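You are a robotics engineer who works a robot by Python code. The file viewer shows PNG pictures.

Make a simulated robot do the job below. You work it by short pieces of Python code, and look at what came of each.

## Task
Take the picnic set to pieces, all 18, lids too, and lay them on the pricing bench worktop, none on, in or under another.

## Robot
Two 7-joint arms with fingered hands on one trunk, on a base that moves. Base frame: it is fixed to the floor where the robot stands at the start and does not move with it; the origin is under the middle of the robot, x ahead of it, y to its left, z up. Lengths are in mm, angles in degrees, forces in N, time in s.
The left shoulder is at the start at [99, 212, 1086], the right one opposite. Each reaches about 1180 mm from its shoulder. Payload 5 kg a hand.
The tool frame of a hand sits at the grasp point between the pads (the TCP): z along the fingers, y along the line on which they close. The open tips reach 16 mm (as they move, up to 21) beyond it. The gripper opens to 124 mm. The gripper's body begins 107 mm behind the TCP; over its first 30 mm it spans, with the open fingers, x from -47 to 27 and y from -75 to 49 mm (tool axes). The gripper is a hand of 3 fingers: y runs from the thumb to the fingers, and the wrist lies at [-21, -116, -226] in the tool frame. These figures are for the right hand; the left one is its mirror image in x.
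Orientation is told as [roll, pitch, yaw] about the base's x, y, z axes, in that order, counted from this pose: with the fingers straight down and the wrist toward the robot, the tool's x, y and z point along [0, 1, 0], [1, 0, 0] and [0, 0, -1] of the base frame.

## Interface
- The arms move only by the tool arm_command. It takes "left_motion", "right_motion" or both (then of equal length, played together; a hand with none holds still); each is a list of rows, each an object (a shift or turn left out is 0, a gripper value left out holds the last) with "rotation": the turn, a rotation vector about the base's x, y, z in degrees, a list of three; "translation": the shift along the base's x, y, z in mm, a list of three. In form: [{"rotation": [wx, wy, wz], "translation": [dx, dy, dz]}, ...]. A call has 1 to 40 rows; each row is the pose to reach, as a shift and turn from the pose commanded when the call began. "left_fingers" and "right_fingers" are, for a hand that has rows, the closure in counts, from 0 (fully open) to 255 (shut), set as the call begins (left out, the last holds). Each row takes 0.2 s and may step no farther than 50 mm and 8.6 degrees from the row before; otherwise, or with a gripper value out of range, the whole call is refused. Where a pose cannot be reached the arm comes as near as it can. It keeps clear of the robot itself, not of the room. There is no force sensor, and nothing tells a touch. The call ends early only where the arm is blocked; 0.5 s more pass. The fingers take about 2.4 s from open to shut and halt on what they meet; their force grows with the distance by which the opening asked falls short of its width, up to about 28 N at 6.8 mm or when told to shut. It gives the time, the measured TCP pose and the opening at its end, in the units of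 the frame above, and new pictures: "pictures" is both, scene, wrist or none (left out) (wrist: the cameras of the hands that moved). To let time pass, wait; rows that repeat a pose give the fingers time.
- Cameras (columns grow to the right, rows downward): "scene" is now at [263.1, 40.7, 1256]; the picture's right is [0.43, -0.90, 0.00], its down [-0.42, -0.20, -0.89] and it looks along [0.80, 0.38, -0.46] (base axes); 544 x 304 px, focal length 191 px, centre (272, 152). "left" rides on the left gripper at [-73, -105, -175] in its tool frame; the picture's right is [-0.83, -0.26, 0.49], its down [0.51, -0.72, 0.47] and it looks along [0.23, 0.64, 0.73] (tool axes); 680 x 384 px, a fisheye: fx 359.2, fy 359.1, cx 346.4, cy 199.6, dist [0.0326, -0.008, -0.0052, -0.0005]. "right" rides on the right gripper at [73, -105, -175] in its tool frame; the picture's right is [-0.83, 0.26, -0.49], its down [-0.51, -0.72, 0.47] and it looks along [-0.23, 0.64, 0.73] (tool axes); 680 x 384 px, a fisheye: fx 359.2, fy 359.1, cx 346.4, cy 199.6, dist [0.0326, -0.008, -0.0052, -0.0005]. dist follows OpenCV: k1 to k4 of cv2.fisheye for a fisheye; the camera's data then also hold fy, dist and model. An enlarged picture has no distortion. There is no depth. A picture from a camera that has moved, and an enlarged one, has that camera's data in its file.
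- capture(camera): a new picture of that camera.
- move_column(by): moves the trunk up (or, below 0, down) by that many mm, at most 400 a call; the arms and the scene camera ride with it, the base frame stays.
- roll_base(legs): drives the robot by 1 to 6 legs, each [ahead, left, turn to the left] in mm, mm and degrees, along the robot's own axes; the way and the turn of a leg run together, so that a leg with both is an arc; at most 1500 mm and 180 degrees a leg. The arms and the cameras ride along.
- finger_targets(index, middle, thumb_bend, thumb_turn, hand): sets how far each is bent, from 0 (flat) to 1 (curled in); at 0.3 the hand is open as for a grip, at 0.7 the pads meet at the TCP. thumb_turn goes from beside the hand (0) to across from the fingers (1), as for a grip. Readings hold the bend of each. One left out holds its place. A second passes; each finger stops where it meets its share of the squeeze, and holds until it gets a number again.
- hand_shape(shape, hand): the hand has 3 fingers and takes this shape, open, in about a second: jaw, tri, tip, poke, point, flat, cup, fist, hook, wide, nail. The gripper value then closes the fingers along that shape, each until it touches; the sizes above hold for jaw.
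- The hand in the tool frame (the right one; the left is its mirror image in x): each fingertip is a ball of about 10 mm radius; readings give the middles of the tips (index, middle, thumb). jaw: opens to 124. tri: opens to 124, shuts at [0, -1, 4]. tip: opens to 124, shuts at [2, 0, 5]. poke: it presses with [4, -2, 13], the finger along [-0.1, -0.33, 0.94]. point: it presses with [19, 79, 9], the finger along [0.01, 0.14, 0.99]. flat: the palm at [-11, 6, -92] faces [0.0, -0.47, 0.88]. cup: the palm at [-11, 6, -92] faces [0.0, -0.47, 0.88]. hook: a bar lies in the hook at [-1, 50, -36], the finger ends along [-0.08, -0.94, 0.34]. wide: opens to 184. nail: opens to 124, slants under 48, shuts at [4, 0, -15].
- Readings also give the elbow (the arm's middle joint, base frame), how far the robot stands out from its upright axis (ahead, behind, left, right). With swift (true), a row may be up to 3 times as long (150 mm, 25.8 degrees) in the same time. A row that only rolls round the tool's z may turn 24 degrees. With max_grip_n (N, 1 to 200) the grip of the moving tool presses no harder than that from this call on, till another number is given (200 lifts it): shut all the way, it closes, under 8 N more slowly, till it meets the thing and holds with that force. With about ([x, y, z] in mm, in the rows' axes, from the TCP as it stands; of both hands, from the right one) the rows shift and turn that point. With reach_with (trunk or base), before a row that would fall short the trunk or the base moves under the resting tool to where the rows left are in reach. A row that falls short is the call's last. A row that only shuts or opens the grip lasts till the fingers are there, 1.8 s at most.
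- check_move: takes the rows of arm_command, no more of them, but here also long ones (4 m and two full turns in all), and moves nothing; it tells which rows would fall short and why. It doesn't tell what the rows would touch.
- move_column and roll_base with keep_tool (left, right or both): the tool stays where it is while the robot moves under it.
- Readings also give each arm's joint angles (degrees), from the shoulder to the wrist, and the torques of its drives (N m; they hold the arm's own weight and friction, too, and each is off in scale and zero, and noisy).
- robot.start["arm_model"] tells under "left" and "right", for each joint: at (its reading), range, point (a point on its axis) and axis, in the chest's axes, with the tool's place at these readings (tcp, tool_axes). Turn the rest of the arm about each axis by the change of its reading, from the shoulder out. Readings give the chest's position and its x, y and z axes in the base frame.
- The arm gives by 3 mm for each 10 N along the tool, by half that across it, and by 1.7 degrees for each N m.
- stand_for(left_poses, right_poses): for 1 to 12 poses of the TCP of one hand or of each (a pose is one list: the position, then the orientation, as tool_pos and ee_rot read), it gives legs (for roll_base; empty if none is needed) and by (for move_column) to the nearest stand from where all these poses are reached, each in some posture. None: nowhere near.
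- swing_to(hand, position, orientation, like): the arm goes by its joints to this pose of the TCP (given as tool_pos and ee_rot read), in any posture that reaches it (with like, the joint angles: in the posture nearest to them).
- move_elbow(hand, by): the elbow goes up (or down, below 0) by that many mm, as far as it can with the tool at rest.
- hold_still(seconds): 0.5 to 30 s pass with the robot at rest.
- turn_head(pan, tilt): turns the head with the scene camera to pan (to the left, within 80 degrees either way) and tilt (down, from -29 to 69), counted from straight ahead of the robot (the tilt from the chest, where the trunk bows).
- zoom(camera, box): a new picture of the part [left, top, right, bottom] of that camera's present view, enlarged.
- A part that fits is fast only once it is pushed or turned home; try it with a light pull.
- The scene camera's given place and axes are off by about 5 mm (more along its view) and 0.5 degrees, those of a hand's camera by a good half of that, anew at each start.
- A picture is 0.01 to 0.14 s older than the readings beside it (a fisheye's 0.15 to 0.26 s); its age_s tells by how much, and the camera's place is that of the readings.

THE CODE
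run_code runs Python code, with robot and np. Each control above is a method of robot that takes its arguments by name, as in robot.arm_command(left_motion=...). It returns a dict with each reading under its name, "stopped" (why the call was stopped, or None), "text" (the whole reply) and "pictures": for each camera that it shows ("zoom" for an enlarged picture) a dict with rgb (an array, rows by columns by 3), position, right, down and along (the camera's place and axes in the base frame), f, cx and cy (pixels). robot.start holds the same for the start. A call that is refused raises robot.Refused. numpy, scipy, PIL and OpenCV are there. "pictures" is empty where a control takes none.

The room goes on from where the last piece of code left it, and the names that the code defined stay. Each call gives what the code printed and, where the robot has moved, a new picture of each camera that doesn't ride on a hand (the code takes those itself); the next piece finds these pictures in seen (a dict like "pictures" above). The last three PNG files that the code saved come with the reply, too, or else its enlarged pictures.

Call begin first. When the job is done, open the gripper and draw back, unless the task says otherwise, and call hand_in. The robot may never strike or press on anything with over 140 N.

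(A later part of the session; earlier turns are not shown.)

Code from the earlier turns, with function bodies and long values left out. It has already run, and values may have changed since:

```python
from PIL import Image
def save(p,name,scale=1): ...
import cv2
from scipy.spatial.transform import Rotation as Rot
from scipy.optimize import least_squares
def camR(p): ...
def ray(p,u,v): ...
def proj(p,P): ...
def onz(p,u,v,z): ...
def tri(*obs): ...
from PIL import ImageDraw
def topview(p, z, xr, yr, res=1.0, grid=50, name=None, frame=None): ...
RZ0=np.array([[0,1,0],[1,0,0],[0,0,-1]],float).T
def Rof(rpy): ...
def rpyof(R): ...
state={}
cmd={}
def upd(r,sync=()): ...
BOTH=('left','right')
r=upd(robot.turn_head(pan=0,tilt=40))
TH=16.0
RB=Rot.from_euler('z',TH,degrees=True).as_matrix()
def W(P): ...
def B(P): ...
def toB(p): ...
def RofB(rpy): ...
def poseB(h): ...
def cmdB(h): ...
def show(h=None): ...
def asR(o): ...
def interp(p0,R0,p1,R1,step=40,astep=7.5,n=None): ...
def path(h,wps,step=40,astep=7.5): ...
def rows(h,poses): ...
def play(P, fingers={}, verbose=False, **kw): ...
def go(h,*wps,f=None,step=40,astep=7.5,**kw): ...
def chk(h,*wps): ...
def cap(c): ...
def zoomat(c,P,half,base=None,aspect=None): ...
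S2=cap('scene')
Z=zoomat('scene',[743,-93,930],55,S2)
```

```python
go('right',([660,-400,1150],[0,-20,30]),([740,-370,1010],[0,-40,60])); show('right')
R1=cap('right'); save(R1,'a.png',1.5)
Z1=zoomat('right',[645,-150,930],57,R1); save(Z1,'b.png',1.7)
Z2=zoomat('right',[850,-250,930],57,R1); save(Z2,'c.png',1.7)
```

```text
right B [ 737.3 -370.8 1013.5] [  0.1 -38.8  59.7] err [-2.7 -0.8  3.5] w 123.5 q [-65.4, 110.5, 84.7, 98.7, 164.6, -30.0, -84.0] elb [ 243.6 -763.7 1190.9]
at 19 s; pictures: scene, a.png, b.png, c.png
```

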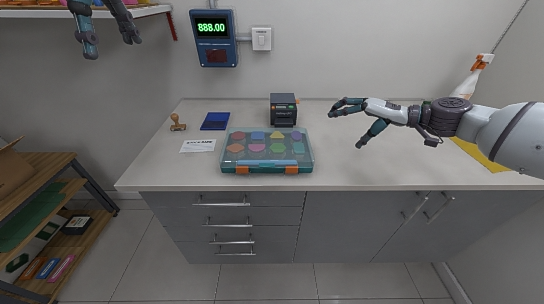

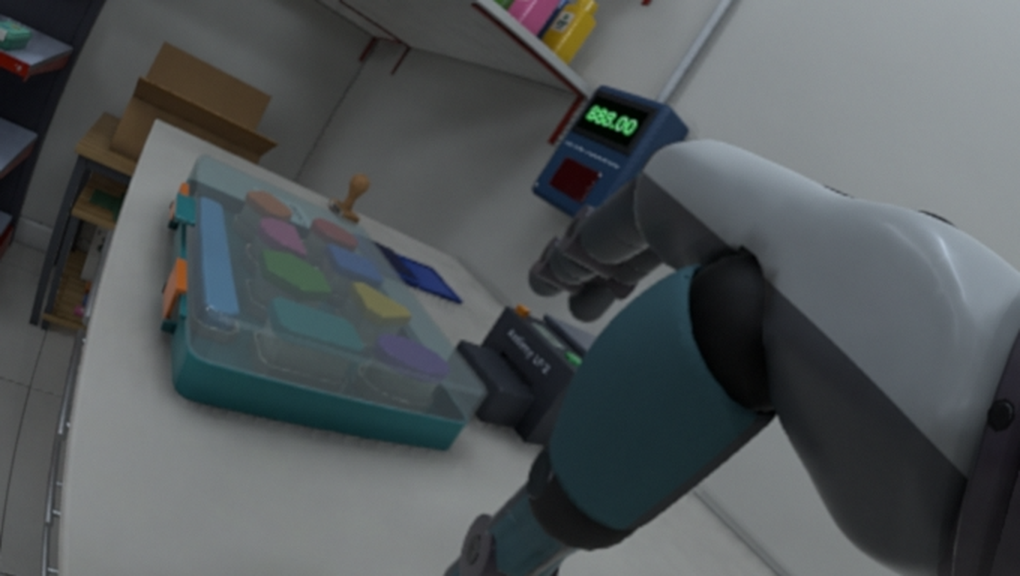

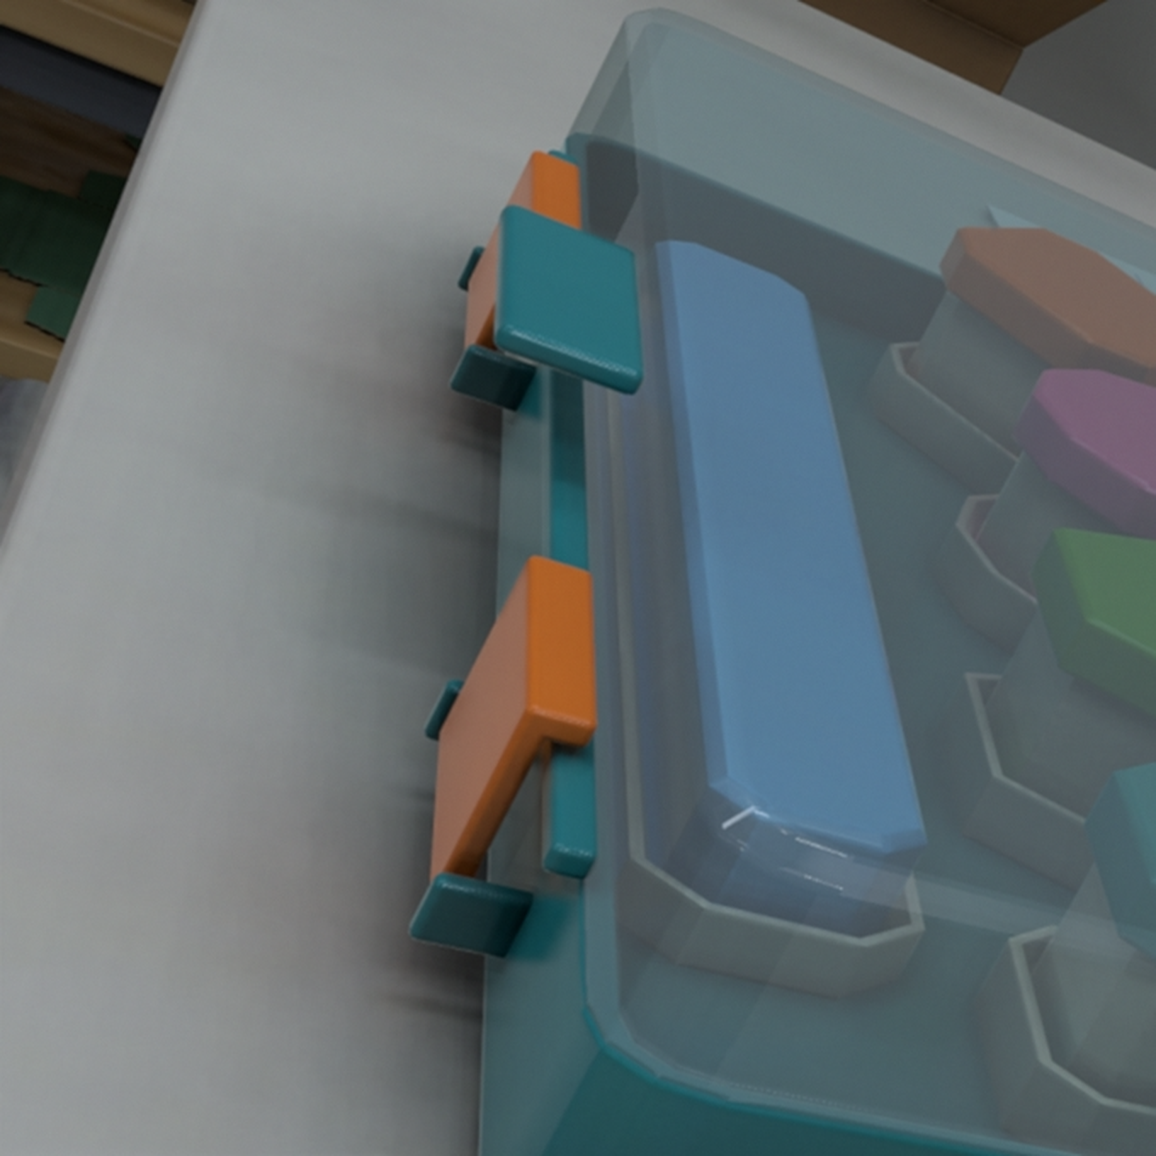

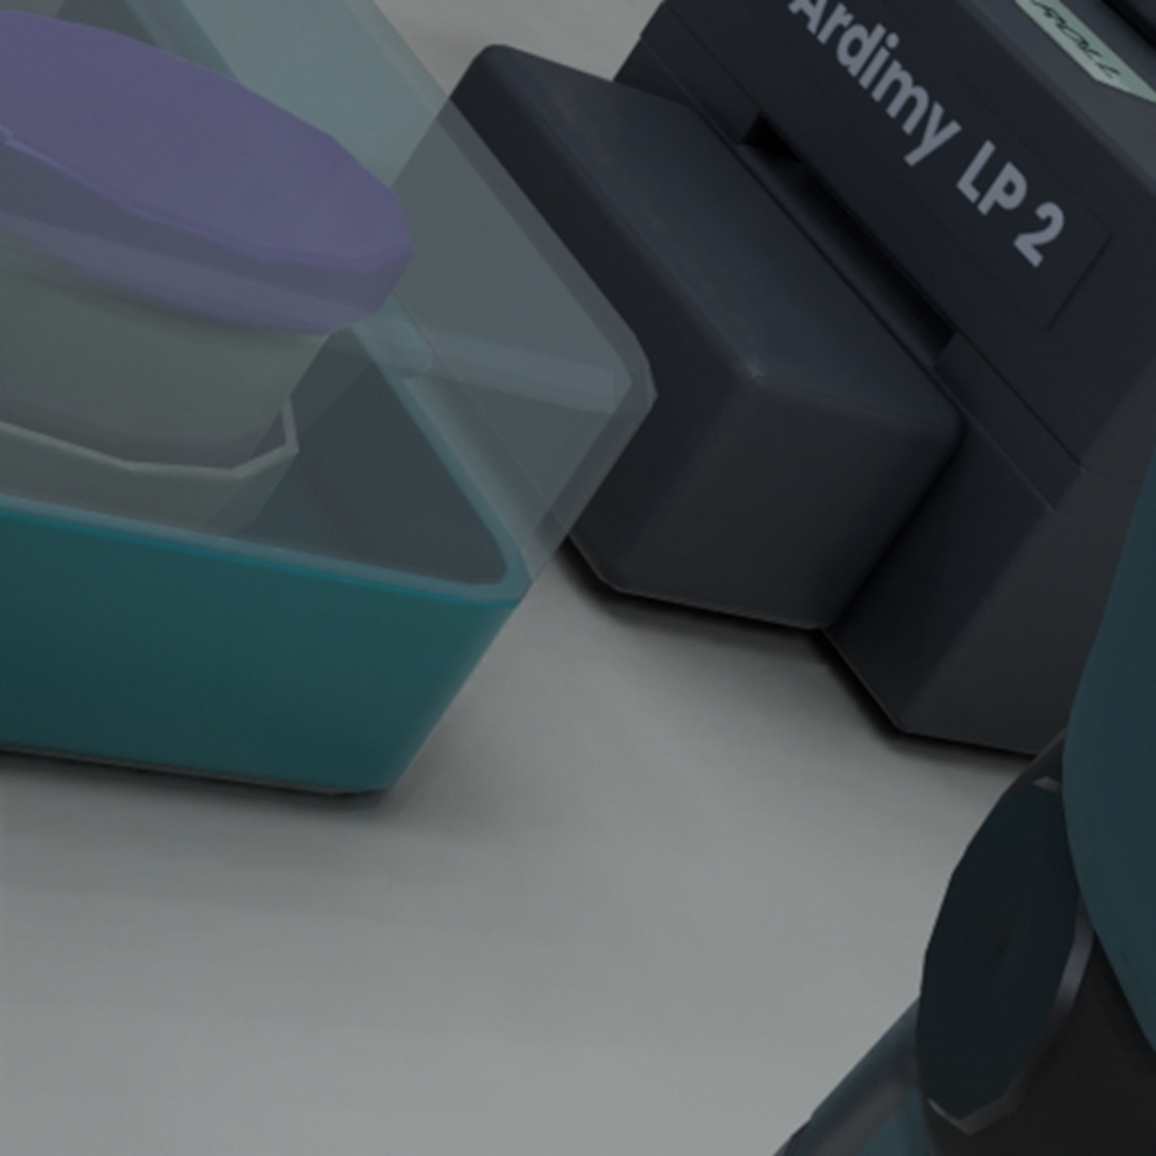

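```python
AM=robot.start['arm_model']
def chestB():
    C=np.array(state['chest axes'],float).T; U,_,Vt=np.linalg.svd(C); C=U@Vt
    return B(state['chest position']), RB.T@C
def fk(h,q,ch=None,pts=False):
    m=AM[h]; ch=ch or chestB(); R=np.eye(3); t=np.zeros(3); P=[]
    for i in range(7):
        ax=np.array(m['axis'][i],float); ax/=np.linalg.norm(ax); pt=np.array(m['point'][i],float)
        P.append(R@pt+t)
        Ri=cv2.Rodrigues(ax*np.radians(q[i]-m['at'][i]))[0]
        t=t+R@(pt-Ri@pt); R=R@Ri
    p=ch[0]+ch[1]@(R@np.array(m['tcp'])+t); Rt=ch[1]@R@np.array(m['tool_axes']).T
    if pts: return p,Rt,[ch[0]+ch[1]@x for x in P]
    return p,Rt
for h in BOTH:
    p,R,P=fk(h,state[h+'_joint angles'],pts=True); print(p,rpyof(R),P[3],P[5]); show(h)
def ik(h,p,R,q0,ch=None,wreg=0.0,qref=None):
    ch=ch or chestB(); rg=np.array(AM[h]['range']); mid=rg.mean(1); hw=(rg[:,1]-rg[:,0])/2
    def f(q):
        pp,RR=fk(h,q,ch)
        e=np.r_[pp-p,300*cv2.Rodrigues(RR@R.T)[0].ravel()]
        return np.r_[e,wreg*((q-mid)/hw)**3] if qref is None else np.r_[e,wreg*(q-qref)/50]
    s=least_squares(f,np.clip(q0,rg[:,0]+.1,rg[:,1]-.1),bounds=(rg[:,0],rg[:,1]),max_nfev=60)
    return s.x,np.linalg.norm(s.fun[:6]),np.min(np.minimum(s.x-rg[:,0],rg[:,1]-s.x))
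def postures(h,p,o,n=14,ch=None):
    R=asR(o); rg=np.array(AM[h]['range']); rs=np.random.RandomState(1); out=[]
    for i in range(n):
        q,e,m=ik(h,np.array(p,float),R,rs.uniform(rg[:,0],rg[:,1]),ch,1.0)
        if e<1.5 and not any(np.abs(q-o_[0]).max()<12 for o_ in out): out.append((q,m))
    for q,m in out: print('  ',q,'margin',round(m),'elbow',fk(h,q,ch,True)[2][3])
    return out
for h,p,o in [('right',[740,-370,1010],[0,-40,60]),('right',[740,-100,960],[0,0,0]),('right',[740,-100,960],[0,0,90]),('right',[740,-400,960],[0,0,0]),('left',[740,-100,960],[0,0,0]),('left',[740,-350,920],[-50,0,0])]:
    print(h,p,o); postures(h,p,o)
```

```text
[ 657.3  216.5 1279. ] [ 0.  0. -0.] [ 365.7  445.6 1155. ] [ 541.7  237.8 1504.6]
left B [ 657.8  216.2 1278.5] [0. 0. 0.] err [-0.3  0.1 -0.6] w 123.8 q [104.0, 49.0, -26.9, 108.5, 63.4, -115.2, 35.1] elb [ 365.   444.9 1154.6]
[ 737.1 -369.7 1013.6] [  0.1 -38.8  59.7] [ 242.7 -763.9 1190.6] [ 639.2 -580.6 1116.8]
right B [ 737.3 -370.8 1013.5] [  0.1 -38.8  59.7] err [-2.7 -0.8  3.5] w 123.5 q [-65.4, 110.5, 84.7, 98.7, 164.6, -30.0, -84.0] elb [ 243.6 -763.7 1190.9]
right [740, -370, 1010] [0, -40, 60]
   [ -25.   124.9   25.4   97.9 -135.3  -37.9 -131. ] margin 22 elbow [ 294.1 -712.  1350.9]
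   [-57.3 111.4  73.3  97.9  -3.2  30.   85.3] margin 9 elbow [ 249.5 -761.2 1212.5]
   [-25.5 124.4  26.3  97.9  43.6  37.5  49.7] margin 23 elbow [ 292.5 -714.3 1347.4]
   [ 68.7  59.3 -33.6  97.9 -56.3  43.7 123.9] margin 46 elbow [ 231.4 -729.7 1027.5]
   [ 74.1  62.7 -42.4  97.9 130.5 -40.  -60.3] margin 34 elbow [ 231.3 -742.3 1058.2]
   [ 82.8  66.  -55.   97.9 -40.3  36.2 113.5] margin 46 elbow [ 232.9 -753.5 1095.5]
   [ 61.6  51.3 -19.2  97.9 -68.1  52.3 130. ] margin 42 elbow [ 236.3 -694.1  967.8]
   [ 120.3   68.8 -103.6   97.9   -5.6   30.    87.2] margin 43 elbow [ 248.1 -761.8 1205.8]
right [740, -100, 960] [0, 0, 0]
   [ 115.8   30.2  -88.7  105.  -129.    81.2 -102.5] margin 34 elbow [ 473.4 -538.1 1184.8]
   [104.   28.6 -74.1 105.   43.8 -89.4  69.9] margin 26 elbow [ 466.3 -527.3 1104.9]
   [  97.2   26.4  -65.4  105.  -141.2   94.  -115.3] margin 21 elbow [ 458.6 -512.  1057.4]
   [  66.5   -8.9  -18.1  105.    -8.8 -107.8   15.7] margin 7 elbow [ 354.6 -243.3  855.9]
   [ 129.    28.8 -105.1  105.    57.9  -71.    85. ] margin 39 elbow [ 473.9 -528.4 1274.9]
right [740, -100, 960] [0, 0, 90]
   [ 85.8  16.9 -37.2  84.9  75.2 -94.7 -41.1] margin 20 elbow [ 445.3 -446.8  978. ]
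   [118.5  31.6 -91.7  84.9 -65.8  59.1 135.9] margin 36 elbow [ 469.  -548.3 1203.2]
   [ 99.3  27.6 -61.9  84.9 -86.7  77.1 140.7] margin 31 elbow [ 460.5 -522.2 1076.2]
   [ 137.4   26.6 -121.4   84.9  -37.4   44.5  121.3] margin 26 elbow [ 468.2 -515.2 1329.6]
right [740, -400, 960] [0, 0, 0]
   [ -18.3  136.5   27.9  109.7 -113.1   34.6 -103.9] margin 11 elbow [ 329.1 -645.5 1428.5]
   [ 80.2  51.4 -41.5 109.6  47.  -84.2  40.9] margin 31 elbow [ 305.4 -687.6 1031.5]
   [-13.9 144.7  18.  109.6  66.4 -25.8  83.6] margin 2 elbow [ 339.2 -595.5 1476.6]
   [-26.7 128.4  41.8 109.6  65.4 -44.3  69.4] margin 19 elbow [ 319.6 -688.4 1364.9]
   [  74.3   46.3  -31.9  109.7 -137.1   89.1 -144. ] margin 26 elbow [ 307.7 -661.   988.5]
   [  64.1   17.2   -1.9  109.6   17.9 -105.9    7.7] margin 9 elbow [ 332.8 -469.1  855.2]
   [117.1  61.  -90.3 109.6  58.3 -65.1  55.9] margin 34 elbow [ 306.  -729.2 1200.1]
left [740, -100, 960] [0, 0, 0]
   [ 121.8   33.7  -96.1  106.7 -125.8   75.7 -100.8] margin 37 elbow [ 460.1  331.2 1224.2]
   [ 96.6  30.  -64.6 106.7  39.9 -92.8  63.4] margin 22 elbow [ 445.8  306.6 1058.5]
   [-52.9 147.   77.2 106.7  56.6 -71.6  82.1] margin 0 elbow [ 460.2  326.3 1259.5]
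   [  99.2   31.   -67.9  106.7 -138.2   91.1 -114.7] margin 24 elbow [ 448.4  313.3 1076.1]
   [  65.4   -9.5  -13.8  106.7   -9.9 -107.8   10.8] margin 7 elbow [347.6   7.9 850.3]
   [118.6  33.9 -92.1 106.7  52.7 -78.   77.5] margin 37 elbow [ 459.7  332.4 1203.4]
   [ -52.8  147.    77.2  106.7 -123.3   71.6  -97.9] margin 0 elbow [ 460.2  326.3 1259.9]
left [740, -350, 920] [-50, 0, 0]
   [  90.3   21.7  -72.9   98.3 -146.3   46.3  -81.3] margin 18 elbow [447.8 239.8 997.8]
   [ 79.1  16.8 -58.1  98.3  32.7 -53.2  84.9] margin 40 elbow [411.2 204.1 923.1]
   [ 138.8    8.6 -136.4   98.3   -1.2  -25.8 -169.4] margin 3 elbow [ 501.   142.4 1344.4]
   [ 53.6 -19.2 -14.2  98.3  15.  -73.7  36.4] margin 4 elbow [259.  -70.7 815.5]
   [ 61.9  -0.1 -32.6  98.3  25.3 -65.9  58.7] margin 23 elbow [325.9  74.6 823.6]
   [ 113.3   22.6 -102.1   98.3   28.5  -34.   129.4] margin 43 elbow [ 494.7  246.5 1155.4]
at 19 s; pictures: none, as the robot has not moved
```

```python
def t2(a,b): 
    X,e=tri((Z,a[0]/2,a[1]/2),(Z1,b[0]/1.7,b[1]/1.7)); return X,e
print('Rlatch top front right',t2((866,497),(530,708)))
print('Rlatch top back right',t2((864,486),(595,724)))
print('Rlatch top front left',t2((742,497),(533,558)))
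print('Llatch top front left',t2((249,497),(535,153)))
print('tab front right',t2((636,481),(497,330)))
print('tab front left',t2((480,481),(506,209)))
print('tab back right',t2((633,454),(642,372)))
print('ear R bottom',t2((871,560),(413,938)))
print('blue long lid back-right',t2((855,432),(922,835)))
for nm,a,b in [('lid top back right',(945,108),(650,385)),('rim back right',(933,163),(522,590))]:
    print(nm,tri((Z,a[0]/2,a[1]/2),(Z2,b[0]/1.7,b[1]/1.7)))
print('printer base',tri((Z,845/2,79/2),(Z2,903/1.7,730/1.7)))
print('printer nose top',tri((Z,818/2,62/2),(Z2,757/1.7,372/1.7)))
go('right',([680,-420,1200],[0,-20,30])); show('right')
def swing(h,p,o,like):
    r=upd(robot.swing_to(hand=h,position=[float(x) for x in W(p)],orientation=[float(x) for x in rpyof(RB@asR(o))],like=[float(x) for x in like]),[h]); show(h); return r
try: swing('right',[700,-400,1180],[0,0,0],[110,58,-80,112,58,-85,55])
except robot.Refused as e: print(e)
```

```text
Rlatch top front right (array([ 632.1, -200.5,  936.9]), [2.1, 2.1])
Rlatch top back right (array([ 638. , -200.3,  936.7]), [1.6, 1.6])
Rlatch top front left (array([ 632.3, -160.4,  936.6]), [2.1, 2.1])
Llatch top front left (array([631.7,  -1.3, 937.1]), [2.2, 2.2])
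tab front right (array([ 623.7, -126.1,  951. ]), [3.0, 3.0])
tab front left (array([624. , -76.9, 950.8]), [2.8, 2.8])
tab back right (array([ 638.7, -125. ,  950.7]), [1.3, 1.3])
ear R bottom (array([ 631.5, -204.7,  908. ]), [2.1, 2.1])
blue long lid back-right (array([ 672.4, -200.8,  932.2]), [0.9, 0.9])
lid top back right (array([ 839.6, -251.9,  953.8]), [0.5, 0.5])
rim back right (array([ 842.5, -250.7,  925. ]), [0.4, 0.4])
printer base (array([ 947. , -226.4,  899.6]), [0.1, 0.1])
printer nose top (array([ 902.1, -207.5,  936.4]), [0.2, 0.2])
right B [ 678.4 -419.8 1201.1] [  0. -20.  30.] err [-1.6  0.2  1.1] w 123.8 q [-22.6, 104.6, 68.6, 115.8, 92.8, -43.8, 14.3] elb [ 172.8 -782.6 1289.2]
right B [ 699.8 -399.2 1179.8] [0.4 0.2 0.2] err [0. 0. 0.] w 123.8 q [118.3, 59.5, -64.4, 110.8, 70.6, -89.0, 47.3] elb [ 312.8 -722.7 1227.7]
at 30 s; pictures: scene
```

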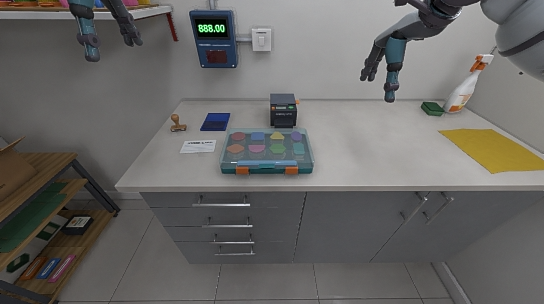

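```python
r=upd(robot.hand_shape(shape='poke',hand='right')); print(state['right_fingertips'],state['right_bend'])
def tips(h):
    p,R=poseB(h); return p+np.array(state[h+'_fingertips'])@R.T
Rp=Rof([0,-25,0])
tipl=np.array(state['right_fingertips'][0])
print((np.array(state['right_fingertips'])-tipl)@Rp.T, Rp@np.array([-0.1,-0.33,0.94])*100)
def tcp_for(P,R,loc): return np.asarray(P,float)-R@np.asarray(loc,float)
chk('right',(tcp_for([625,-180,1080],Rp,tipl),Rp),(tcp_for([625,-180,945],Rp,tipl),Rp),(tcp_for([600,-20,925],Rp,tipl),Rp))
```

```text
[[6.4, -5.9, 1.7], [-13.3, -3.7, -54.6], [22.8, 4.9, -44.0]] [0.72, 0.92, 1.0, 0.82]
[[  0.    0.    0. ]
 [-21.8 -19.7  52. ]
 [ -9.5  16.4  46. ]] [  9.8 -10.  -99.1]
every row is in reach
right fingertips at the last pose, as now bent (base frame): [[584.0, 145.0, 925.0], [566.0, 121.0, 977.0], [569.0, 159.0, 971.0]]
at 32 s; pictures: scene
```

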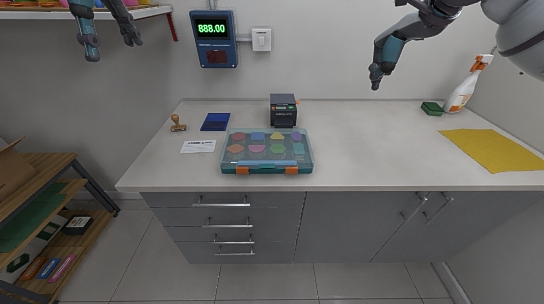

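```python
def pk(P,R=None): 
    R=Rp if R is None else R
    return (tcp_for(P,R,state['right_fingertips'][0] if tipl is None else tipl),R)
go('right',pk([625,-180,1060]),pk([626,-180,972])+(20,)); show('right'); print(tips('right'))
def mark(p,pts,name,scale=2,rad=None):
    im=Image.fromarray(np.asarray(p['rgb']).astype(np.uint8)); im=im.resize((int(im.width*scale),int(im.height*scale)),Image.LANCZOS); d=ImageDraw.Draw(im)
    for P in pts:
        u,v=(proj(p,P)+0.5)*scale-0.5; d.line([(u-5,v),(u+5,v)],fill=(255,0,0)); d.line([(u,v-5),(u,v+5)],fill=(255,0,0))
        if rad:
            rr=rad*p['f']*scale/np.linalg.norm(np.asarray(P)-p['position']); d.ellipse([u-rr,v-rr,u+rr,v+rr],outline=(255,255,0))
    im.save(name)
R2=cap('right'); save(R2,'a.png',1.5)
Z3=zoomat('right',[632,-180,950],57,R2); mark(Z3,[tips('right')[0],[632,-200.5,936.9],[632,-160.4,936.9]],'b.png',1.5,10)
Z4=zoomat('scene',[632,-180,950],45); mark(Z4,[tips('right')[0],[632,-200.5,936.9],[632,-160.4,936.9]],'c.png',2,10)
```

```text
right B [ 628.9 -186.9  976.6] [ -0.3 -25.4  -0.1] err [-1.8 -0.5  0.6] w 0.0 q [102.3, 45.9, -84.0, 136.3, 14.8, -91.7, 85.9] elb [ 389.4 -650.  1105.4]
[[ 623.7 -181.   973.3]
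 [ 601.5 -199.4 1025.3]
 [ 613.8 -164.6 1018.2]]
at 35 s; pictures: scene, a.png, b.png, c.png
```

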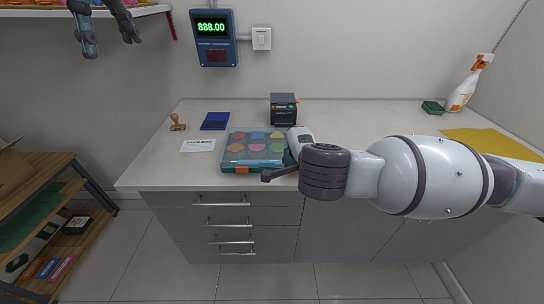

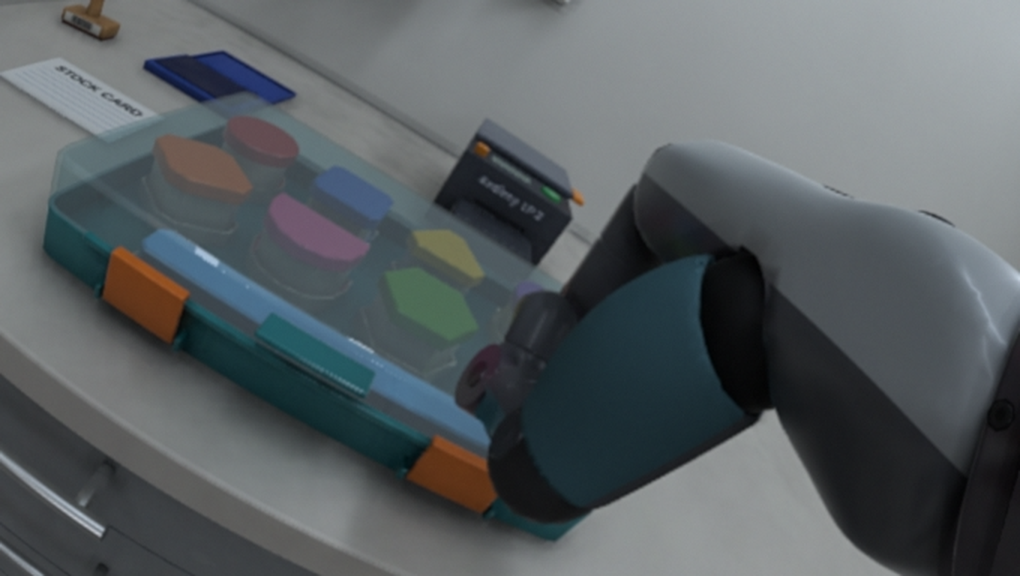

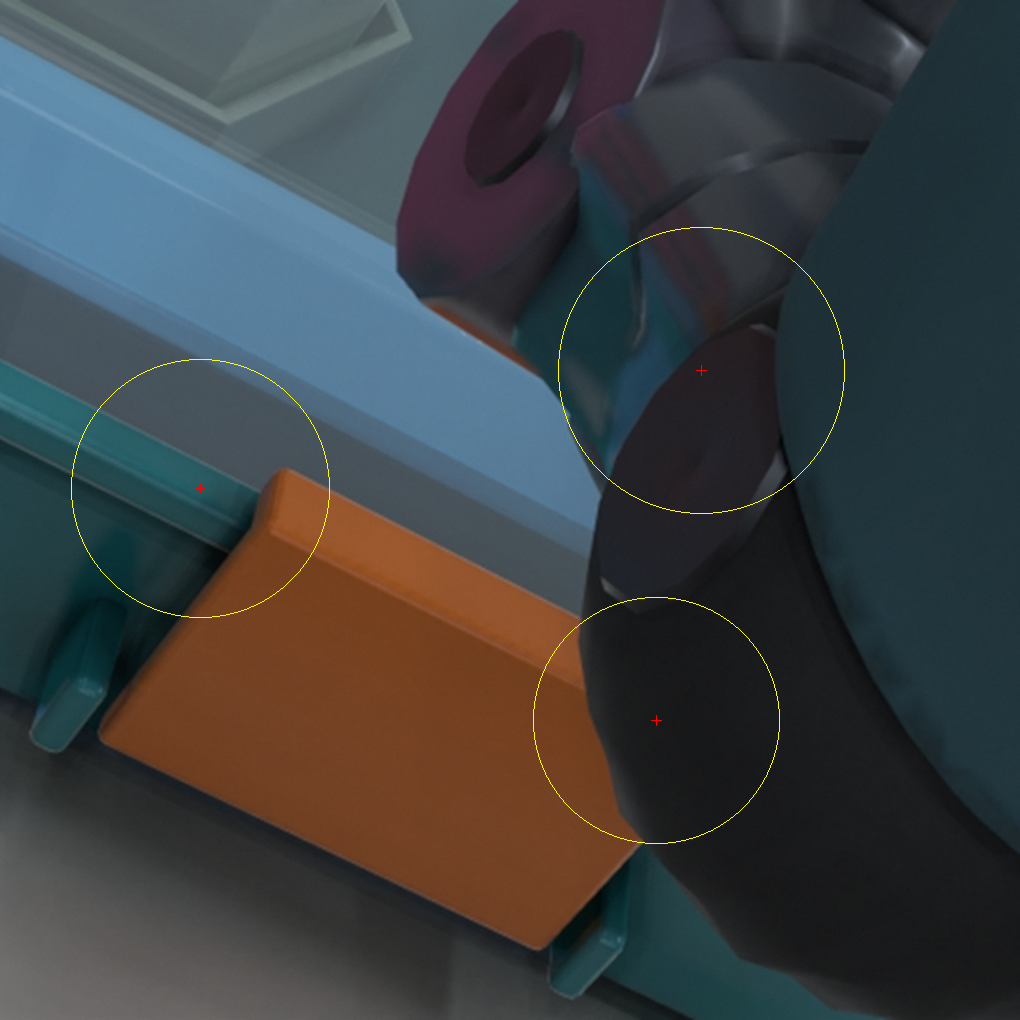

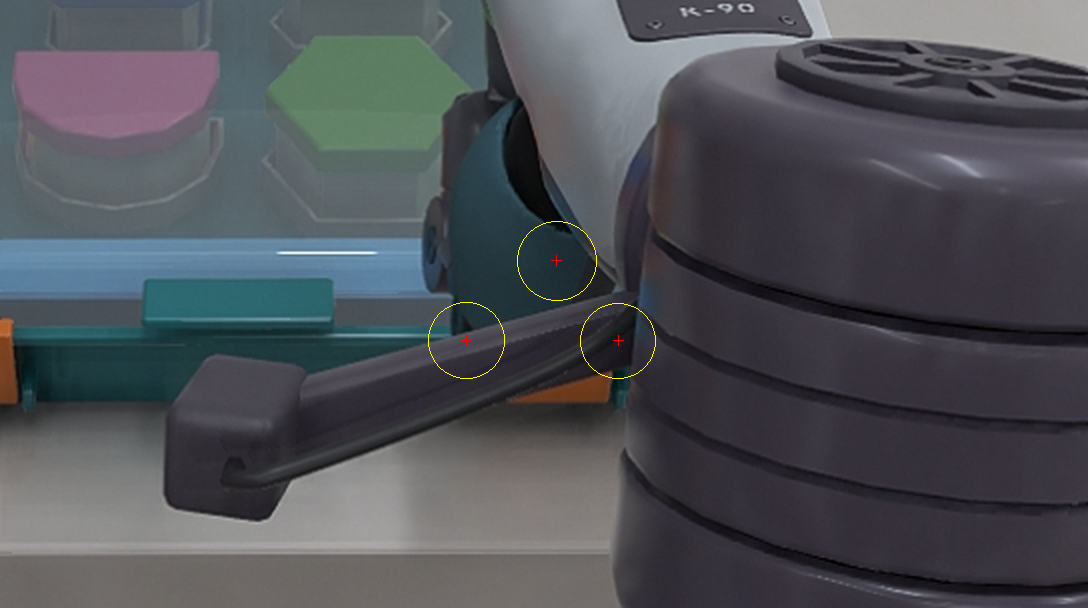

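```python
CAL=[]
def rawzoom(c,P,half):
    z=zoomat(c,P,half); z['cam']=c
    if c!='scene': z['tool']=poseB(c)
    return z
CARD=np.array([795,178,901.])
go('left',([680,260,1180],[0,0,0])); show('left')
CAL.append(rawzoom('left',CARD,57)); save(CAL[-1],'a.png')
postures('left',[700,170,1010],[0,-40,-60],n=8)
chk('left',([700,230,1100],[0,-20,-30]),([700,170,1010],[0,-40,-60]))
```

```text
left B [ 680.3  260.8 1178.7] [0.  0.1 0. ] err [ 0.3  0.8 -1.3] w 123.8 q [97.7, 61.7, -36.4, 110.0, 66.9, -96.6, 34.7] elb [ 283.   505.6 1144.9]
   [ -17.5  121.6   16.7  101.8 -136.3  -40.2 -132.2] margin 25 elbow [ 256.4  496.3 1361.8]
   [-21.7 116.3  25.4 101.8  33.1  36.4  55.5] margin 31 elbow [ 239.7  516.2 1326.4]
   [ 61.   64.7 -27.4 101.8 -51.4  44.  120.7] margin 42 elbow [ 185.9  519.5 1039.1]
   [ 55.2  57.5 -15.5 101.8 118.3 -50.9 -53.1] margin 42 elbow [190.2 492.8 986.2]
every row is in reach
left fingertips at the last pose, as now bent (base frame): [[662.0, 310.0, 1052.0], [680.0, 327.0, 1052.0], [589.0, 393.0, 961.0]]
at 37 s; pictures: scene, a.png
```

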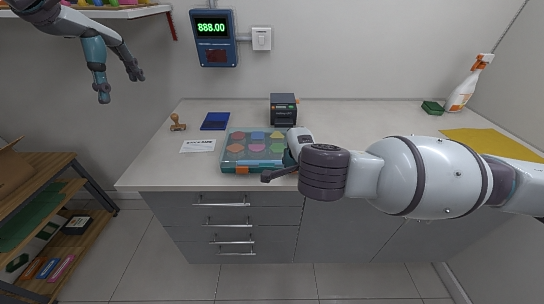

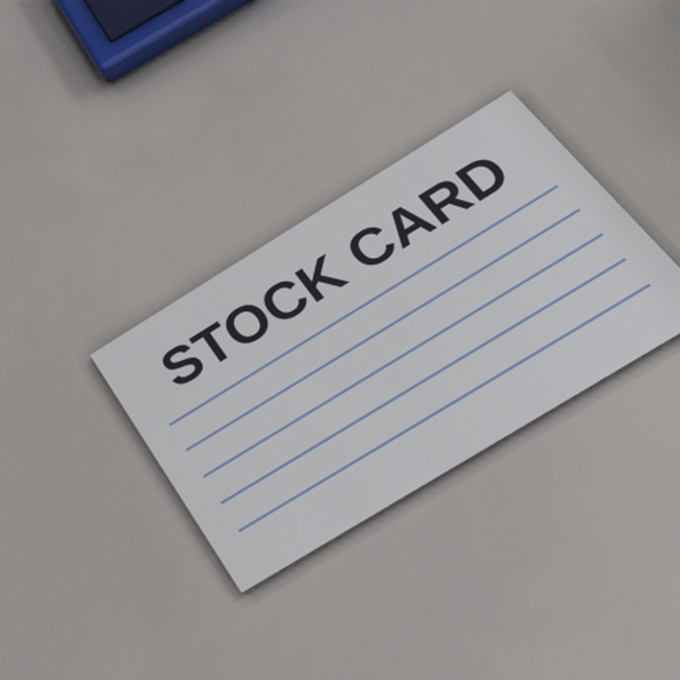

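```python
CAMT={'left':(np.array([-73,-105,-175.]),np.array([[-0.83,-0.26,0.49],[0.51,-0.72,0.47],[0.23,0.64,0.73]])),'right':(np.array([73,-105,-175.]),np.array([[-0.83,0.26,-0.49],[-0.51,-0.72,0.47],[-0.23,0.64,0.73]]))}
def viewpose(h,P,rpy,uv,dist):
    R=asR(rpy); c,M=CAMT[h]
    _,d=ray(dict(position=np.zeros(3),right=M[0],down=M[1],along=M[2],f=359.2,cx=346.4,cy=199.6,model='fisheye',dist=[0.0326,-0.008,-0.0052,-0.0005]),*uv)
    return np.asarray(P,float)-R@(c+d*dist),R
V=[viewpose('left',CARD,o,uv,d) for o,uv,d in [([0,0,0],(460,200),420),([0,0,0],(560,150),380),([0,10,40],(470,200),430),([0,0,-40],(470,150),420),([-20,0,-75],(470,200),430),([0,-20,-50],(500,260),380)]]
for p,R in V: print(p,rpyof(R))
chk('left',*V)
```

```text
[ 678.4  266.7 1082.5] [0. 0. 0.]
[ 719.4  378.1 1035.3] [0. 0. 0.]
[ 669.   201.8 1111. ] [ 0. 10. 40.]
[ 762.4  372.5 1055.2] [  0.   0. -40.]
[ 918.6  331.7 1048.1] [-20.   0. -75.]
[ 809.   305.3 1060.5] [  0. -20. -50.]
left hand would fall short: row 5, 6 (row 5: the arm is stretched; short by 55.0 mm and 13.0 degrees; another posture of the arm reaches the last pose; with reach_with the robot looks for a place from which the rows are in reach)
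left fingertips at the last pose, as now bent (base frame): [[746.0, 471.0, 1080.0], [761.0, 491.0, 1080.0], [639.0, 554.0, 1033.0]]
at 37 s; pictures: scene
```

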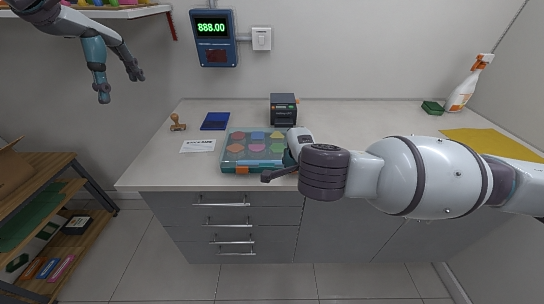

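```python
print(onz(S2,117,215,0))
r=upd(robot.turn_head(pan=70,tilt=35)); SL=toB(r['pictures']['scene']); save(SL,'a.png',2)
topview(SL,0,(-800,1300),(-200,1900),3,200,'b.png')
r=upd(robot.turn_head(pan=0,tilt=40))
```

```text
[1042.1 1123.1    0. ]
at 40 s; pictures: scene, a.png, b.png
```

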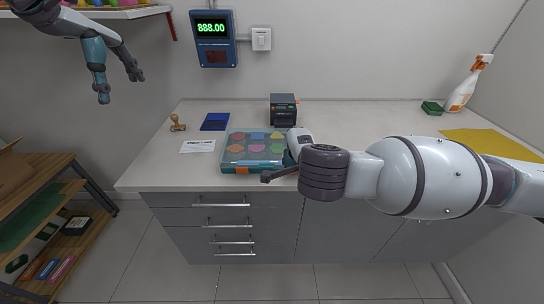

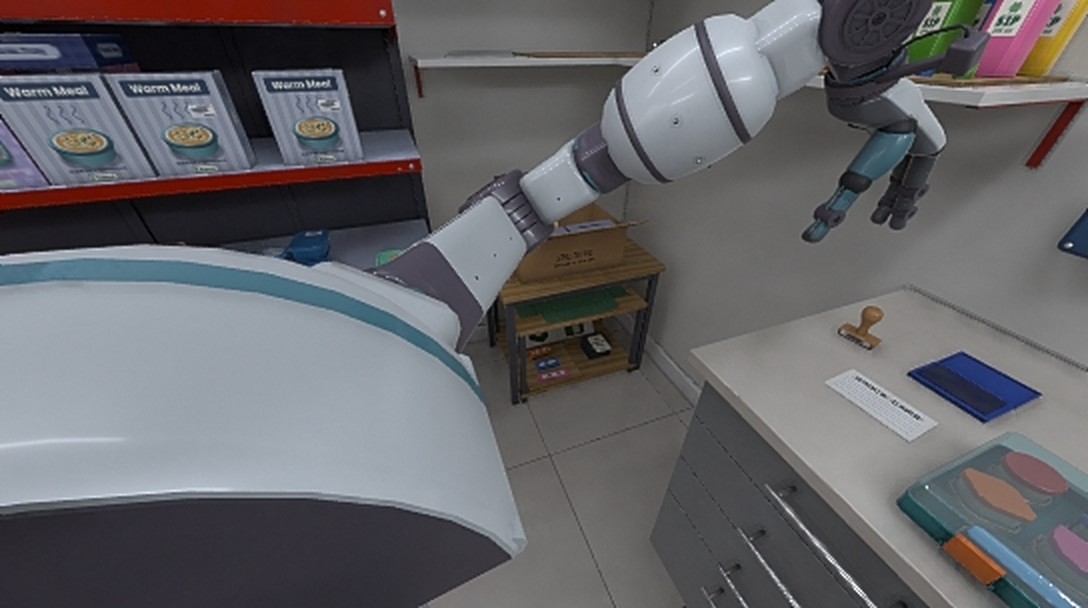

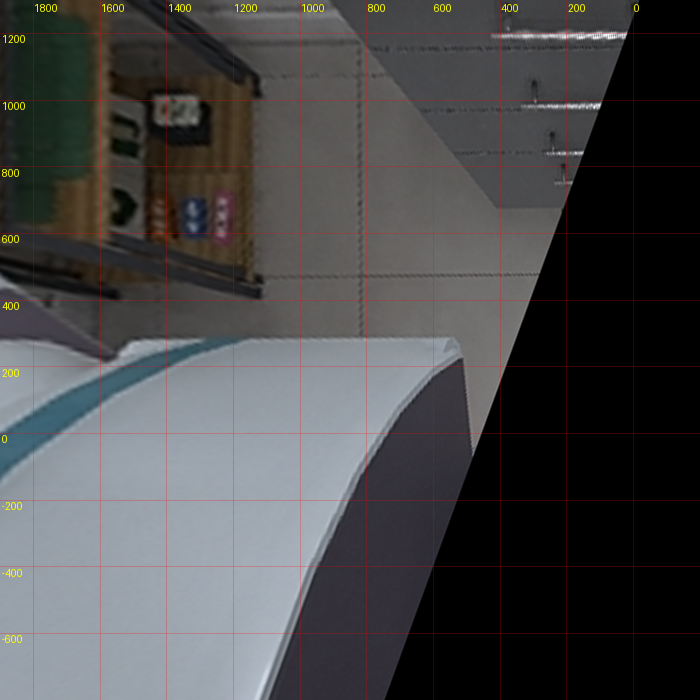

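```python
for i in (2,0,1,3,5):
    ok=go('left',V[i]); show('left')
    if not ok: break
    upd(robot.hold_still(seconds=0.5))
    CAL.append(rawzoom('left',CARD,66))
def sheet(ps,name,w=400,cols=3):
    ims=[Image.fromarray(np.asarray(p['rgb']).astype(np.uint8)) if isinstance(p,dict) else p for p in ps]
    ims=[im.resize((w,int(im.height*w/im.width)),Image.LANCZOS) for im in ims]; hh=max(im.height for im in ims)
    S=Image.new('RGB',(w*cols,hh*((len(ims)+cols-1)//cols)))
    for i,im in enumerate(ims): S.paste(im,((i%cols)*w,(i//cols)*hh))
    S.save(name)
sheet(CAL,'a.png')
sheet([topview(p,901,(745,850),(100,255),0.4,50) for p in CAL],'b.png')
```

```text
left B [ 670.6  201.2 1109.5] [-0.2  9.7 40.1] err [ 1.7 -0.6 -1.5] w 123.8 q [108.3, 56.3, -57.8, 111.6, 63.1, -112.7, 82.3] elb [ 331.4  475.3 1172.1]
left B [ 679.7  266.7 1080.7] [ 0.1 -0.3  0.1] err [ 1.3 -0.  -1.8] w 123.8 q [102.4, 71.5, -57.6, 113.9, 67.8, -78.4, 40.0] elb [ 221.2  538.8 1175.9]
left B [ 721.1  378.3 1032.4] [-0.2  0.   0.1] err [ 1.7  0.2 -2.9] w 123.8 q [96.7, 74.5, -56.8, 101.2, 70.7, -68.4, 26.2] elb [ 197.6  547.6 1168.6]
left B [ 763.6  370.2 1053.9] [ -0.1   0.1 -40. ] err [ 1.2 -2.3 -1.3] w 123.8 q [101.2, 65.4, -55.2, 81.3, 96.6, -73.6, -27.8] elb [ 265.4  518.1 1158. ]
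left B [ 809.7  304.8 1058.5] [  0.1 -20.1 -50.1] err [ 0.7 -0.5 -2. ] w 123.9 q [92.6, 61.6, -46.9, 78.8, 111.2, -61.8, -44.4] elb [ 278.2  503.2 1118.2]
at 50 s; pictures: scene, a.png, b.png
```

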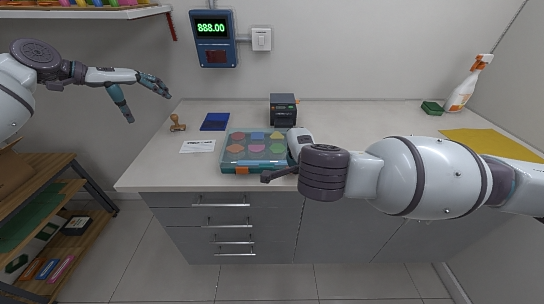

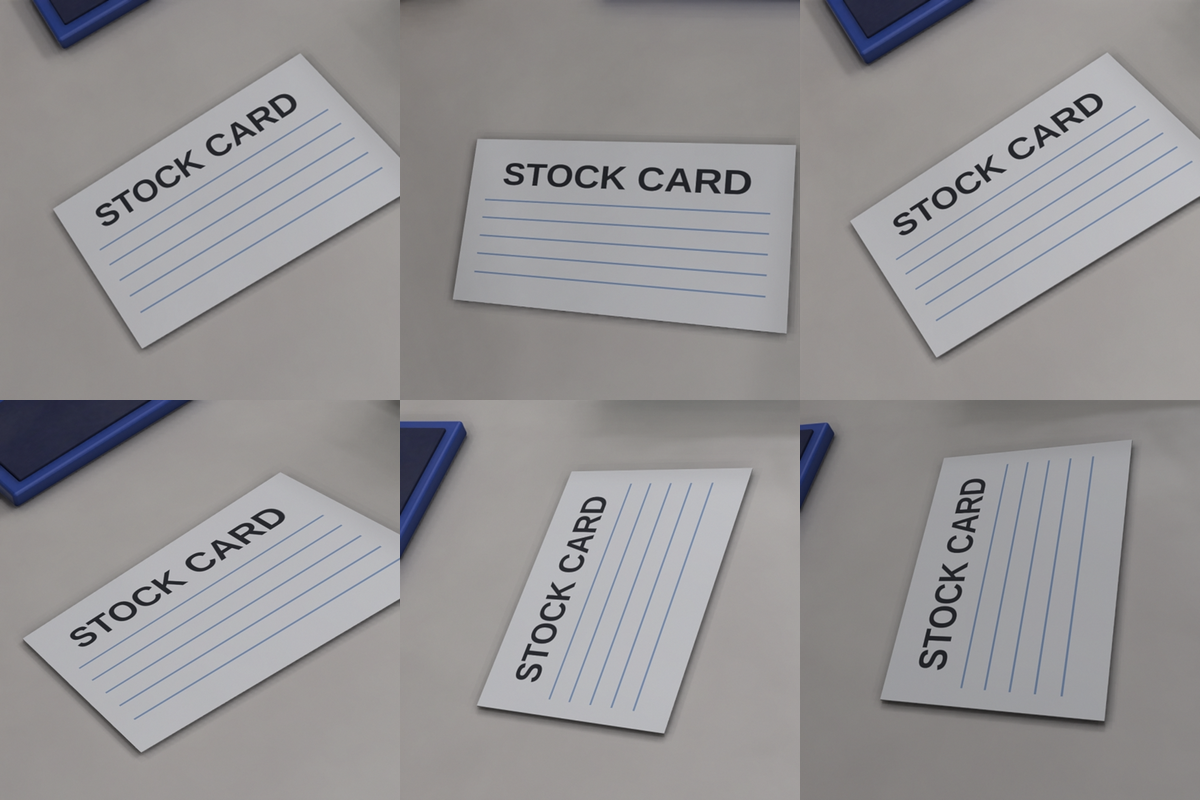

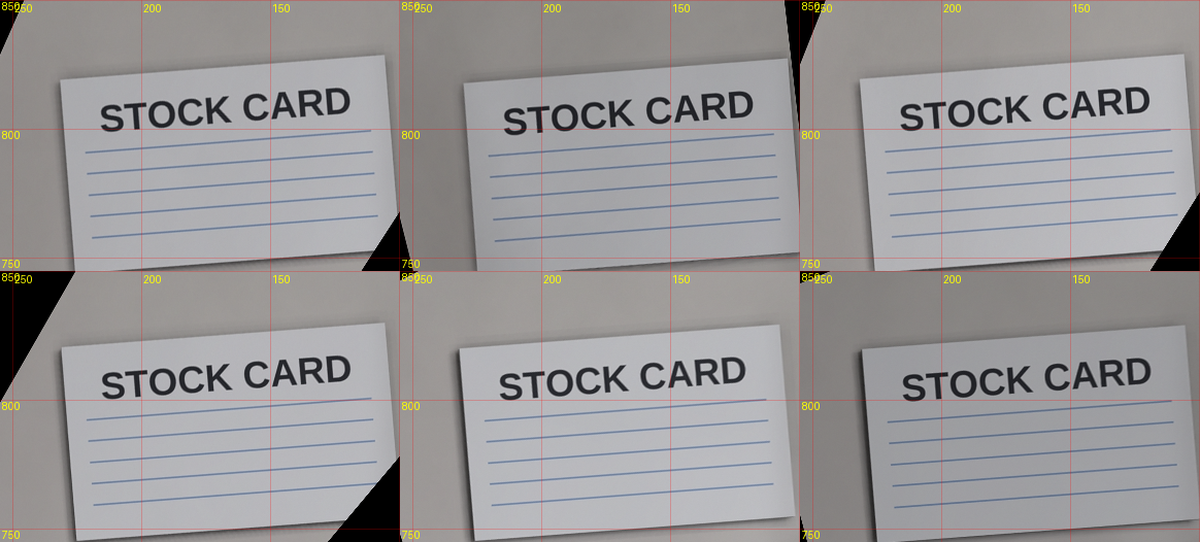

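```python
XR=(735,840);YR=(95,245);RES=0.3
def cardimg(p):
    g=np.asarray(topview(p,901,XR,YR,RES,0).convert('L')).astype(np.float32)
    m=(g>5).astype(np.uint8); m=cv2.erode(m,np.ones((15,15),np.uint8))
    hp=cv2.GaussianBlur(g,(0,0),1.5)-cv2.GaussianBlur(g,(0,0),8)
    return hp*m,m
T0,M0=cardimg(CAL[1])
cpts=np.array([[810,220],[815,120],[765,120],[760,215],[790,170]],float)
def cardobs(p):
    g,m=cardimg(p)
    sh,_=cv2.phaseCorrelate(T0*M0,g)
    H=np.array([[1,0,sh[0]],[0,1,sh[1]]],np.float32)
    cc,H=cv2.findTransformECC(T0,g,H,cv2.MOTION_AFFINE,(3,200,1e-6),m,3)
    uv=np.c_[(YR[1]-cpts[:,1])/RES,(XR[1]-cpts[:,0])/RES,np.ones(len(cpts))]@H.T
    P=np.c_[XR[1]-uv[:,1]*RES,YR[1]-uv[:,0]*RES,np.full(len(cpts),901.)]
    return proj(p,P),cc,P[-1]
for p in CAL:
    p['obs'],cc,P=cardobs(p); print(round(cc,2),P)
CORR={'left':np.zeros(6),'right':np.zeros(6),'scene':np.zeros(6)}
def corr(p,x=None):
    # mount correction expressed in the tool frame (hand cameras) or the camera frame (scene)
    x=CORR[p['cam']] if x is None else x; q=dict(p)
    F=p['tool'][1] if p['cam']!='scene' else p.get('frame',camR(p).T)
    dR=F@cv2.Rodrigues(np.radians(x[3:]))[0]@F.T
    q['position']=np.array(p['position'])+F@x[:3]
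    for k in('right','down','along'): q[k]=dR@np.array(p[k])
    return q
def res(x):
    P=np.c_[x[7:].reshape(-1,2),np.full(len(cpts),x[6])]; e=[]
    for p in CAL:
        q=corr(p,x[:6]); e.append(((proj(q,P)-p['obs'])*400/p['f']).ravel()/0.5)
    return np.r_[np.concatenate(e),x[:3]/2.0,x[3:6]/0.25]
s=least_squares(res,np.r_[np.zeros(6),901,cpts.ravel()])
print(np.round(s.x[:7],2).tolist(),np.sqrt(np.mean(s.fun[:-6]**2))*0.5); CORR['left']=s.x[:6]; CP=np.c_[s.x[7:].reshape(-1,2),np.full(len(cpts),s.x[6])]
go('left',([700,170,1010],[0,-40,-60])); show('left')
def raw(c):
    p=cap(c); p['cam']=c
    if c!='scene': p['tool']=poseB(c)
    return p
def cz(c,P,half=57): return corr(rawzoom(c,P,half))
ZL=cz('left',[632,-180,945],45); mark(ZL,[tips('right')[0],[632,-200.5,936.9],[632,-160.4,936.9]],'b.png',1.5,10)
save(cap('left'),'a.png',1.5)
```

```text
0.99 [791.3 171.2 901. ]
1.0 [790. 170. 901.]
0.98 [791.6 171.3 901. ]
0.98 [792.7 170.8 901. ]
0.97 [792.3 172.1 901. ]
0.97 [791.8 170.6 901. ]
[1.33, 0.31, -1.39, -0.11, 0.01, 0.65, 902.39] 0.3058996198614747
left B [ 701.7  169.1 1008.1] [  0.3 -39.9 -59.9] err [ 1.7 -0.9 -1.9] w 123.9 q [66.0, 67.9, -35.7, 102.0, 134.3, -40.2, -63.3] elb [ 190.6  528.4 1066.6]
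at 52 s; pictures: scene, b.png, a.png
```

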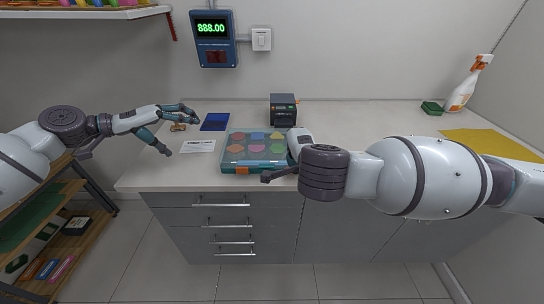

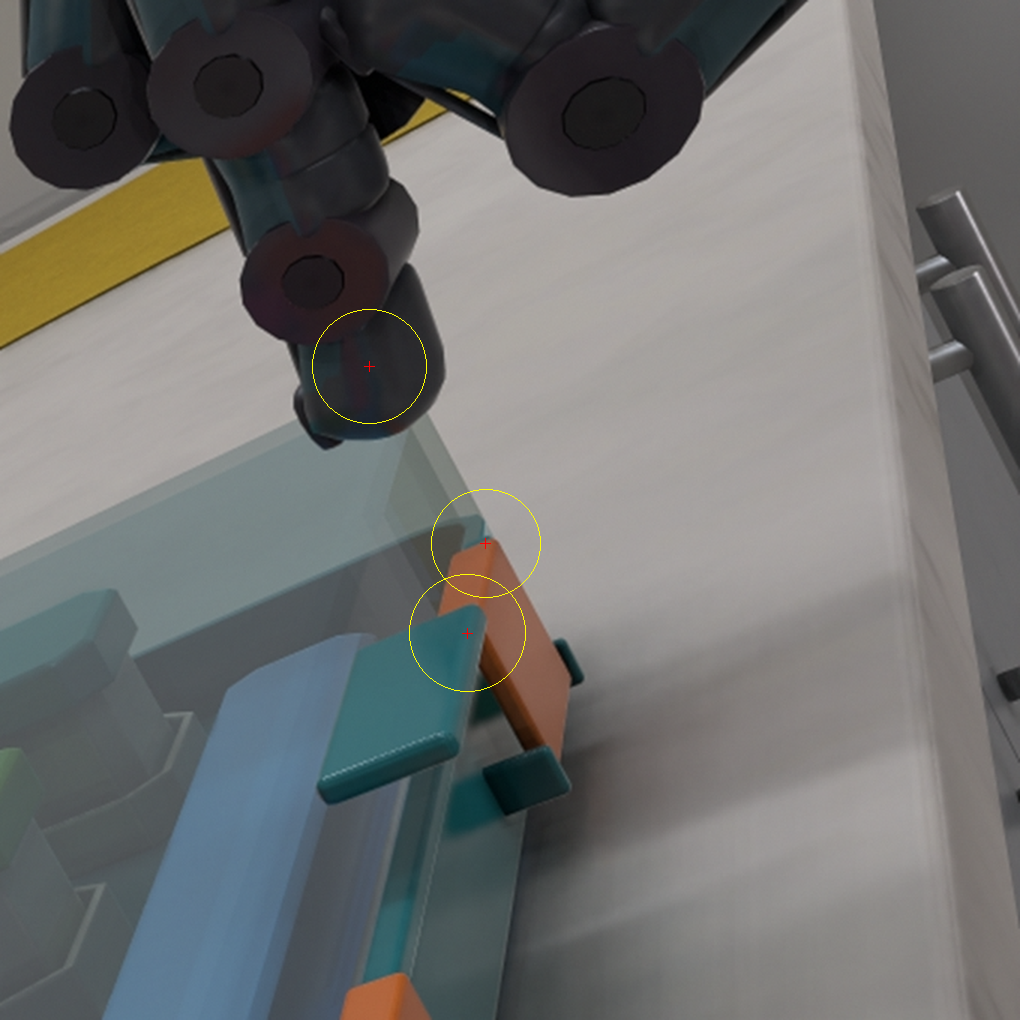

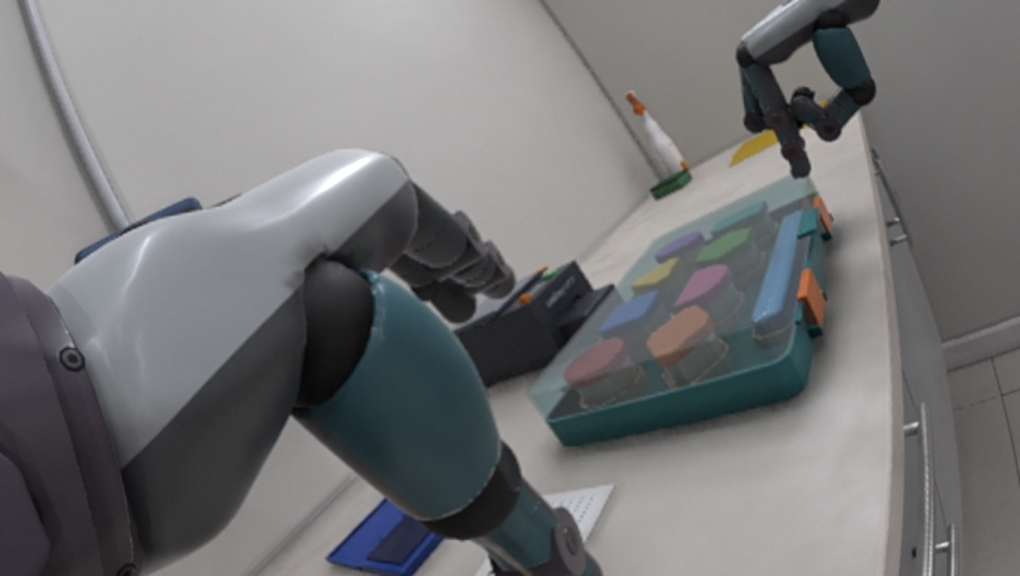

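```python
def sideview(p,b,ar,zr,res=0.15,grid=10,name=None,pts=(),rad=10,axis='b'):
    A=np.arange(ar[0],ar[1],res); Zs=np.arange(zr[1],zr[0],-res); ZZ,AA=np.meshgrid(Zs,A,indexing='ij')
    P=np.stack([AA,np.full_like(AA,b),ZZ],-1) if axis=='b' else np.stack([np.full_like(AA,b),AA,ZZ],-1)
    uv=proj(p,P).astype(np.float32)
    im=Image.fromarray(cv2.remap(np.asarray(p['rgb']).astype(np.uint8),uv[...,0],uv[...,1],cv2.INTER_CUBIC)); d=ImageDraw.Draw(im,'RGBA')
    for a in range(int(np.ceil(ar[0]/grid))*grid,int(ar[1])+1,grid):
        u=(a-ar[0])/res; d.line([(u,0),(u,im.height)],fill=(255,0,0,60)); d.text((u+1,2),str(a),fill=(255,255,0,255))
    for z in range(int(np.ceil(zr[0]/grid))*grid,int(zr[1])+1,grid):
        v=(zr[1]-z)/res; d.line([(0,v),(im.width,v)],fill=(255,0,0,60)); d.text((2,v),str(z),fill=(255,255,0,255))
    for P in pts:
        u=(P[0 if axis=='b' else 1]-ar[0])/res; v=(zr[1]-P[2])/res; rr=rad/res; d.ellipse([u-rr,v-rr,u+rr,v+rr],outline=(255,255,0,255))
    if name: im.save(name)
    return im
def rel(h,d,**kw):
    p,R=cmdB(h); return go(h,(p+np.asarray(d,float),R),**kw)
def tipto(h,i,P,**kw):
    return rel(h,np.asarray(P,float)-tips(h)[i],**kw)
tipto('right',0,[626,-184,956],step=8); show('right'); print(tips('right')[0], state['right_joint torques'])
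ZL=cz('left',[632,-180,940],35); sideview(ZL,-190,(585,675),(895,985),0.1,10,'a.png',[tips('right')[0]])
```

```text
right B [ 625.5 -190.6  958.1] [ -0.2 -25.3  -0.1] err [-0.5 -1.3  0.2] w 0.0 q [100.1, 46.3, -85.0, 136.3, 12.1, -90.9, 86.5] elb [ 381.9 -650.6 1095.2]
[ 627.3 -185.2  954.5] [41.91, 3.15, 12.34, 3.07, -2.41, 0.41, 0.38]
at 53 s; pictures: scene, a.png
```

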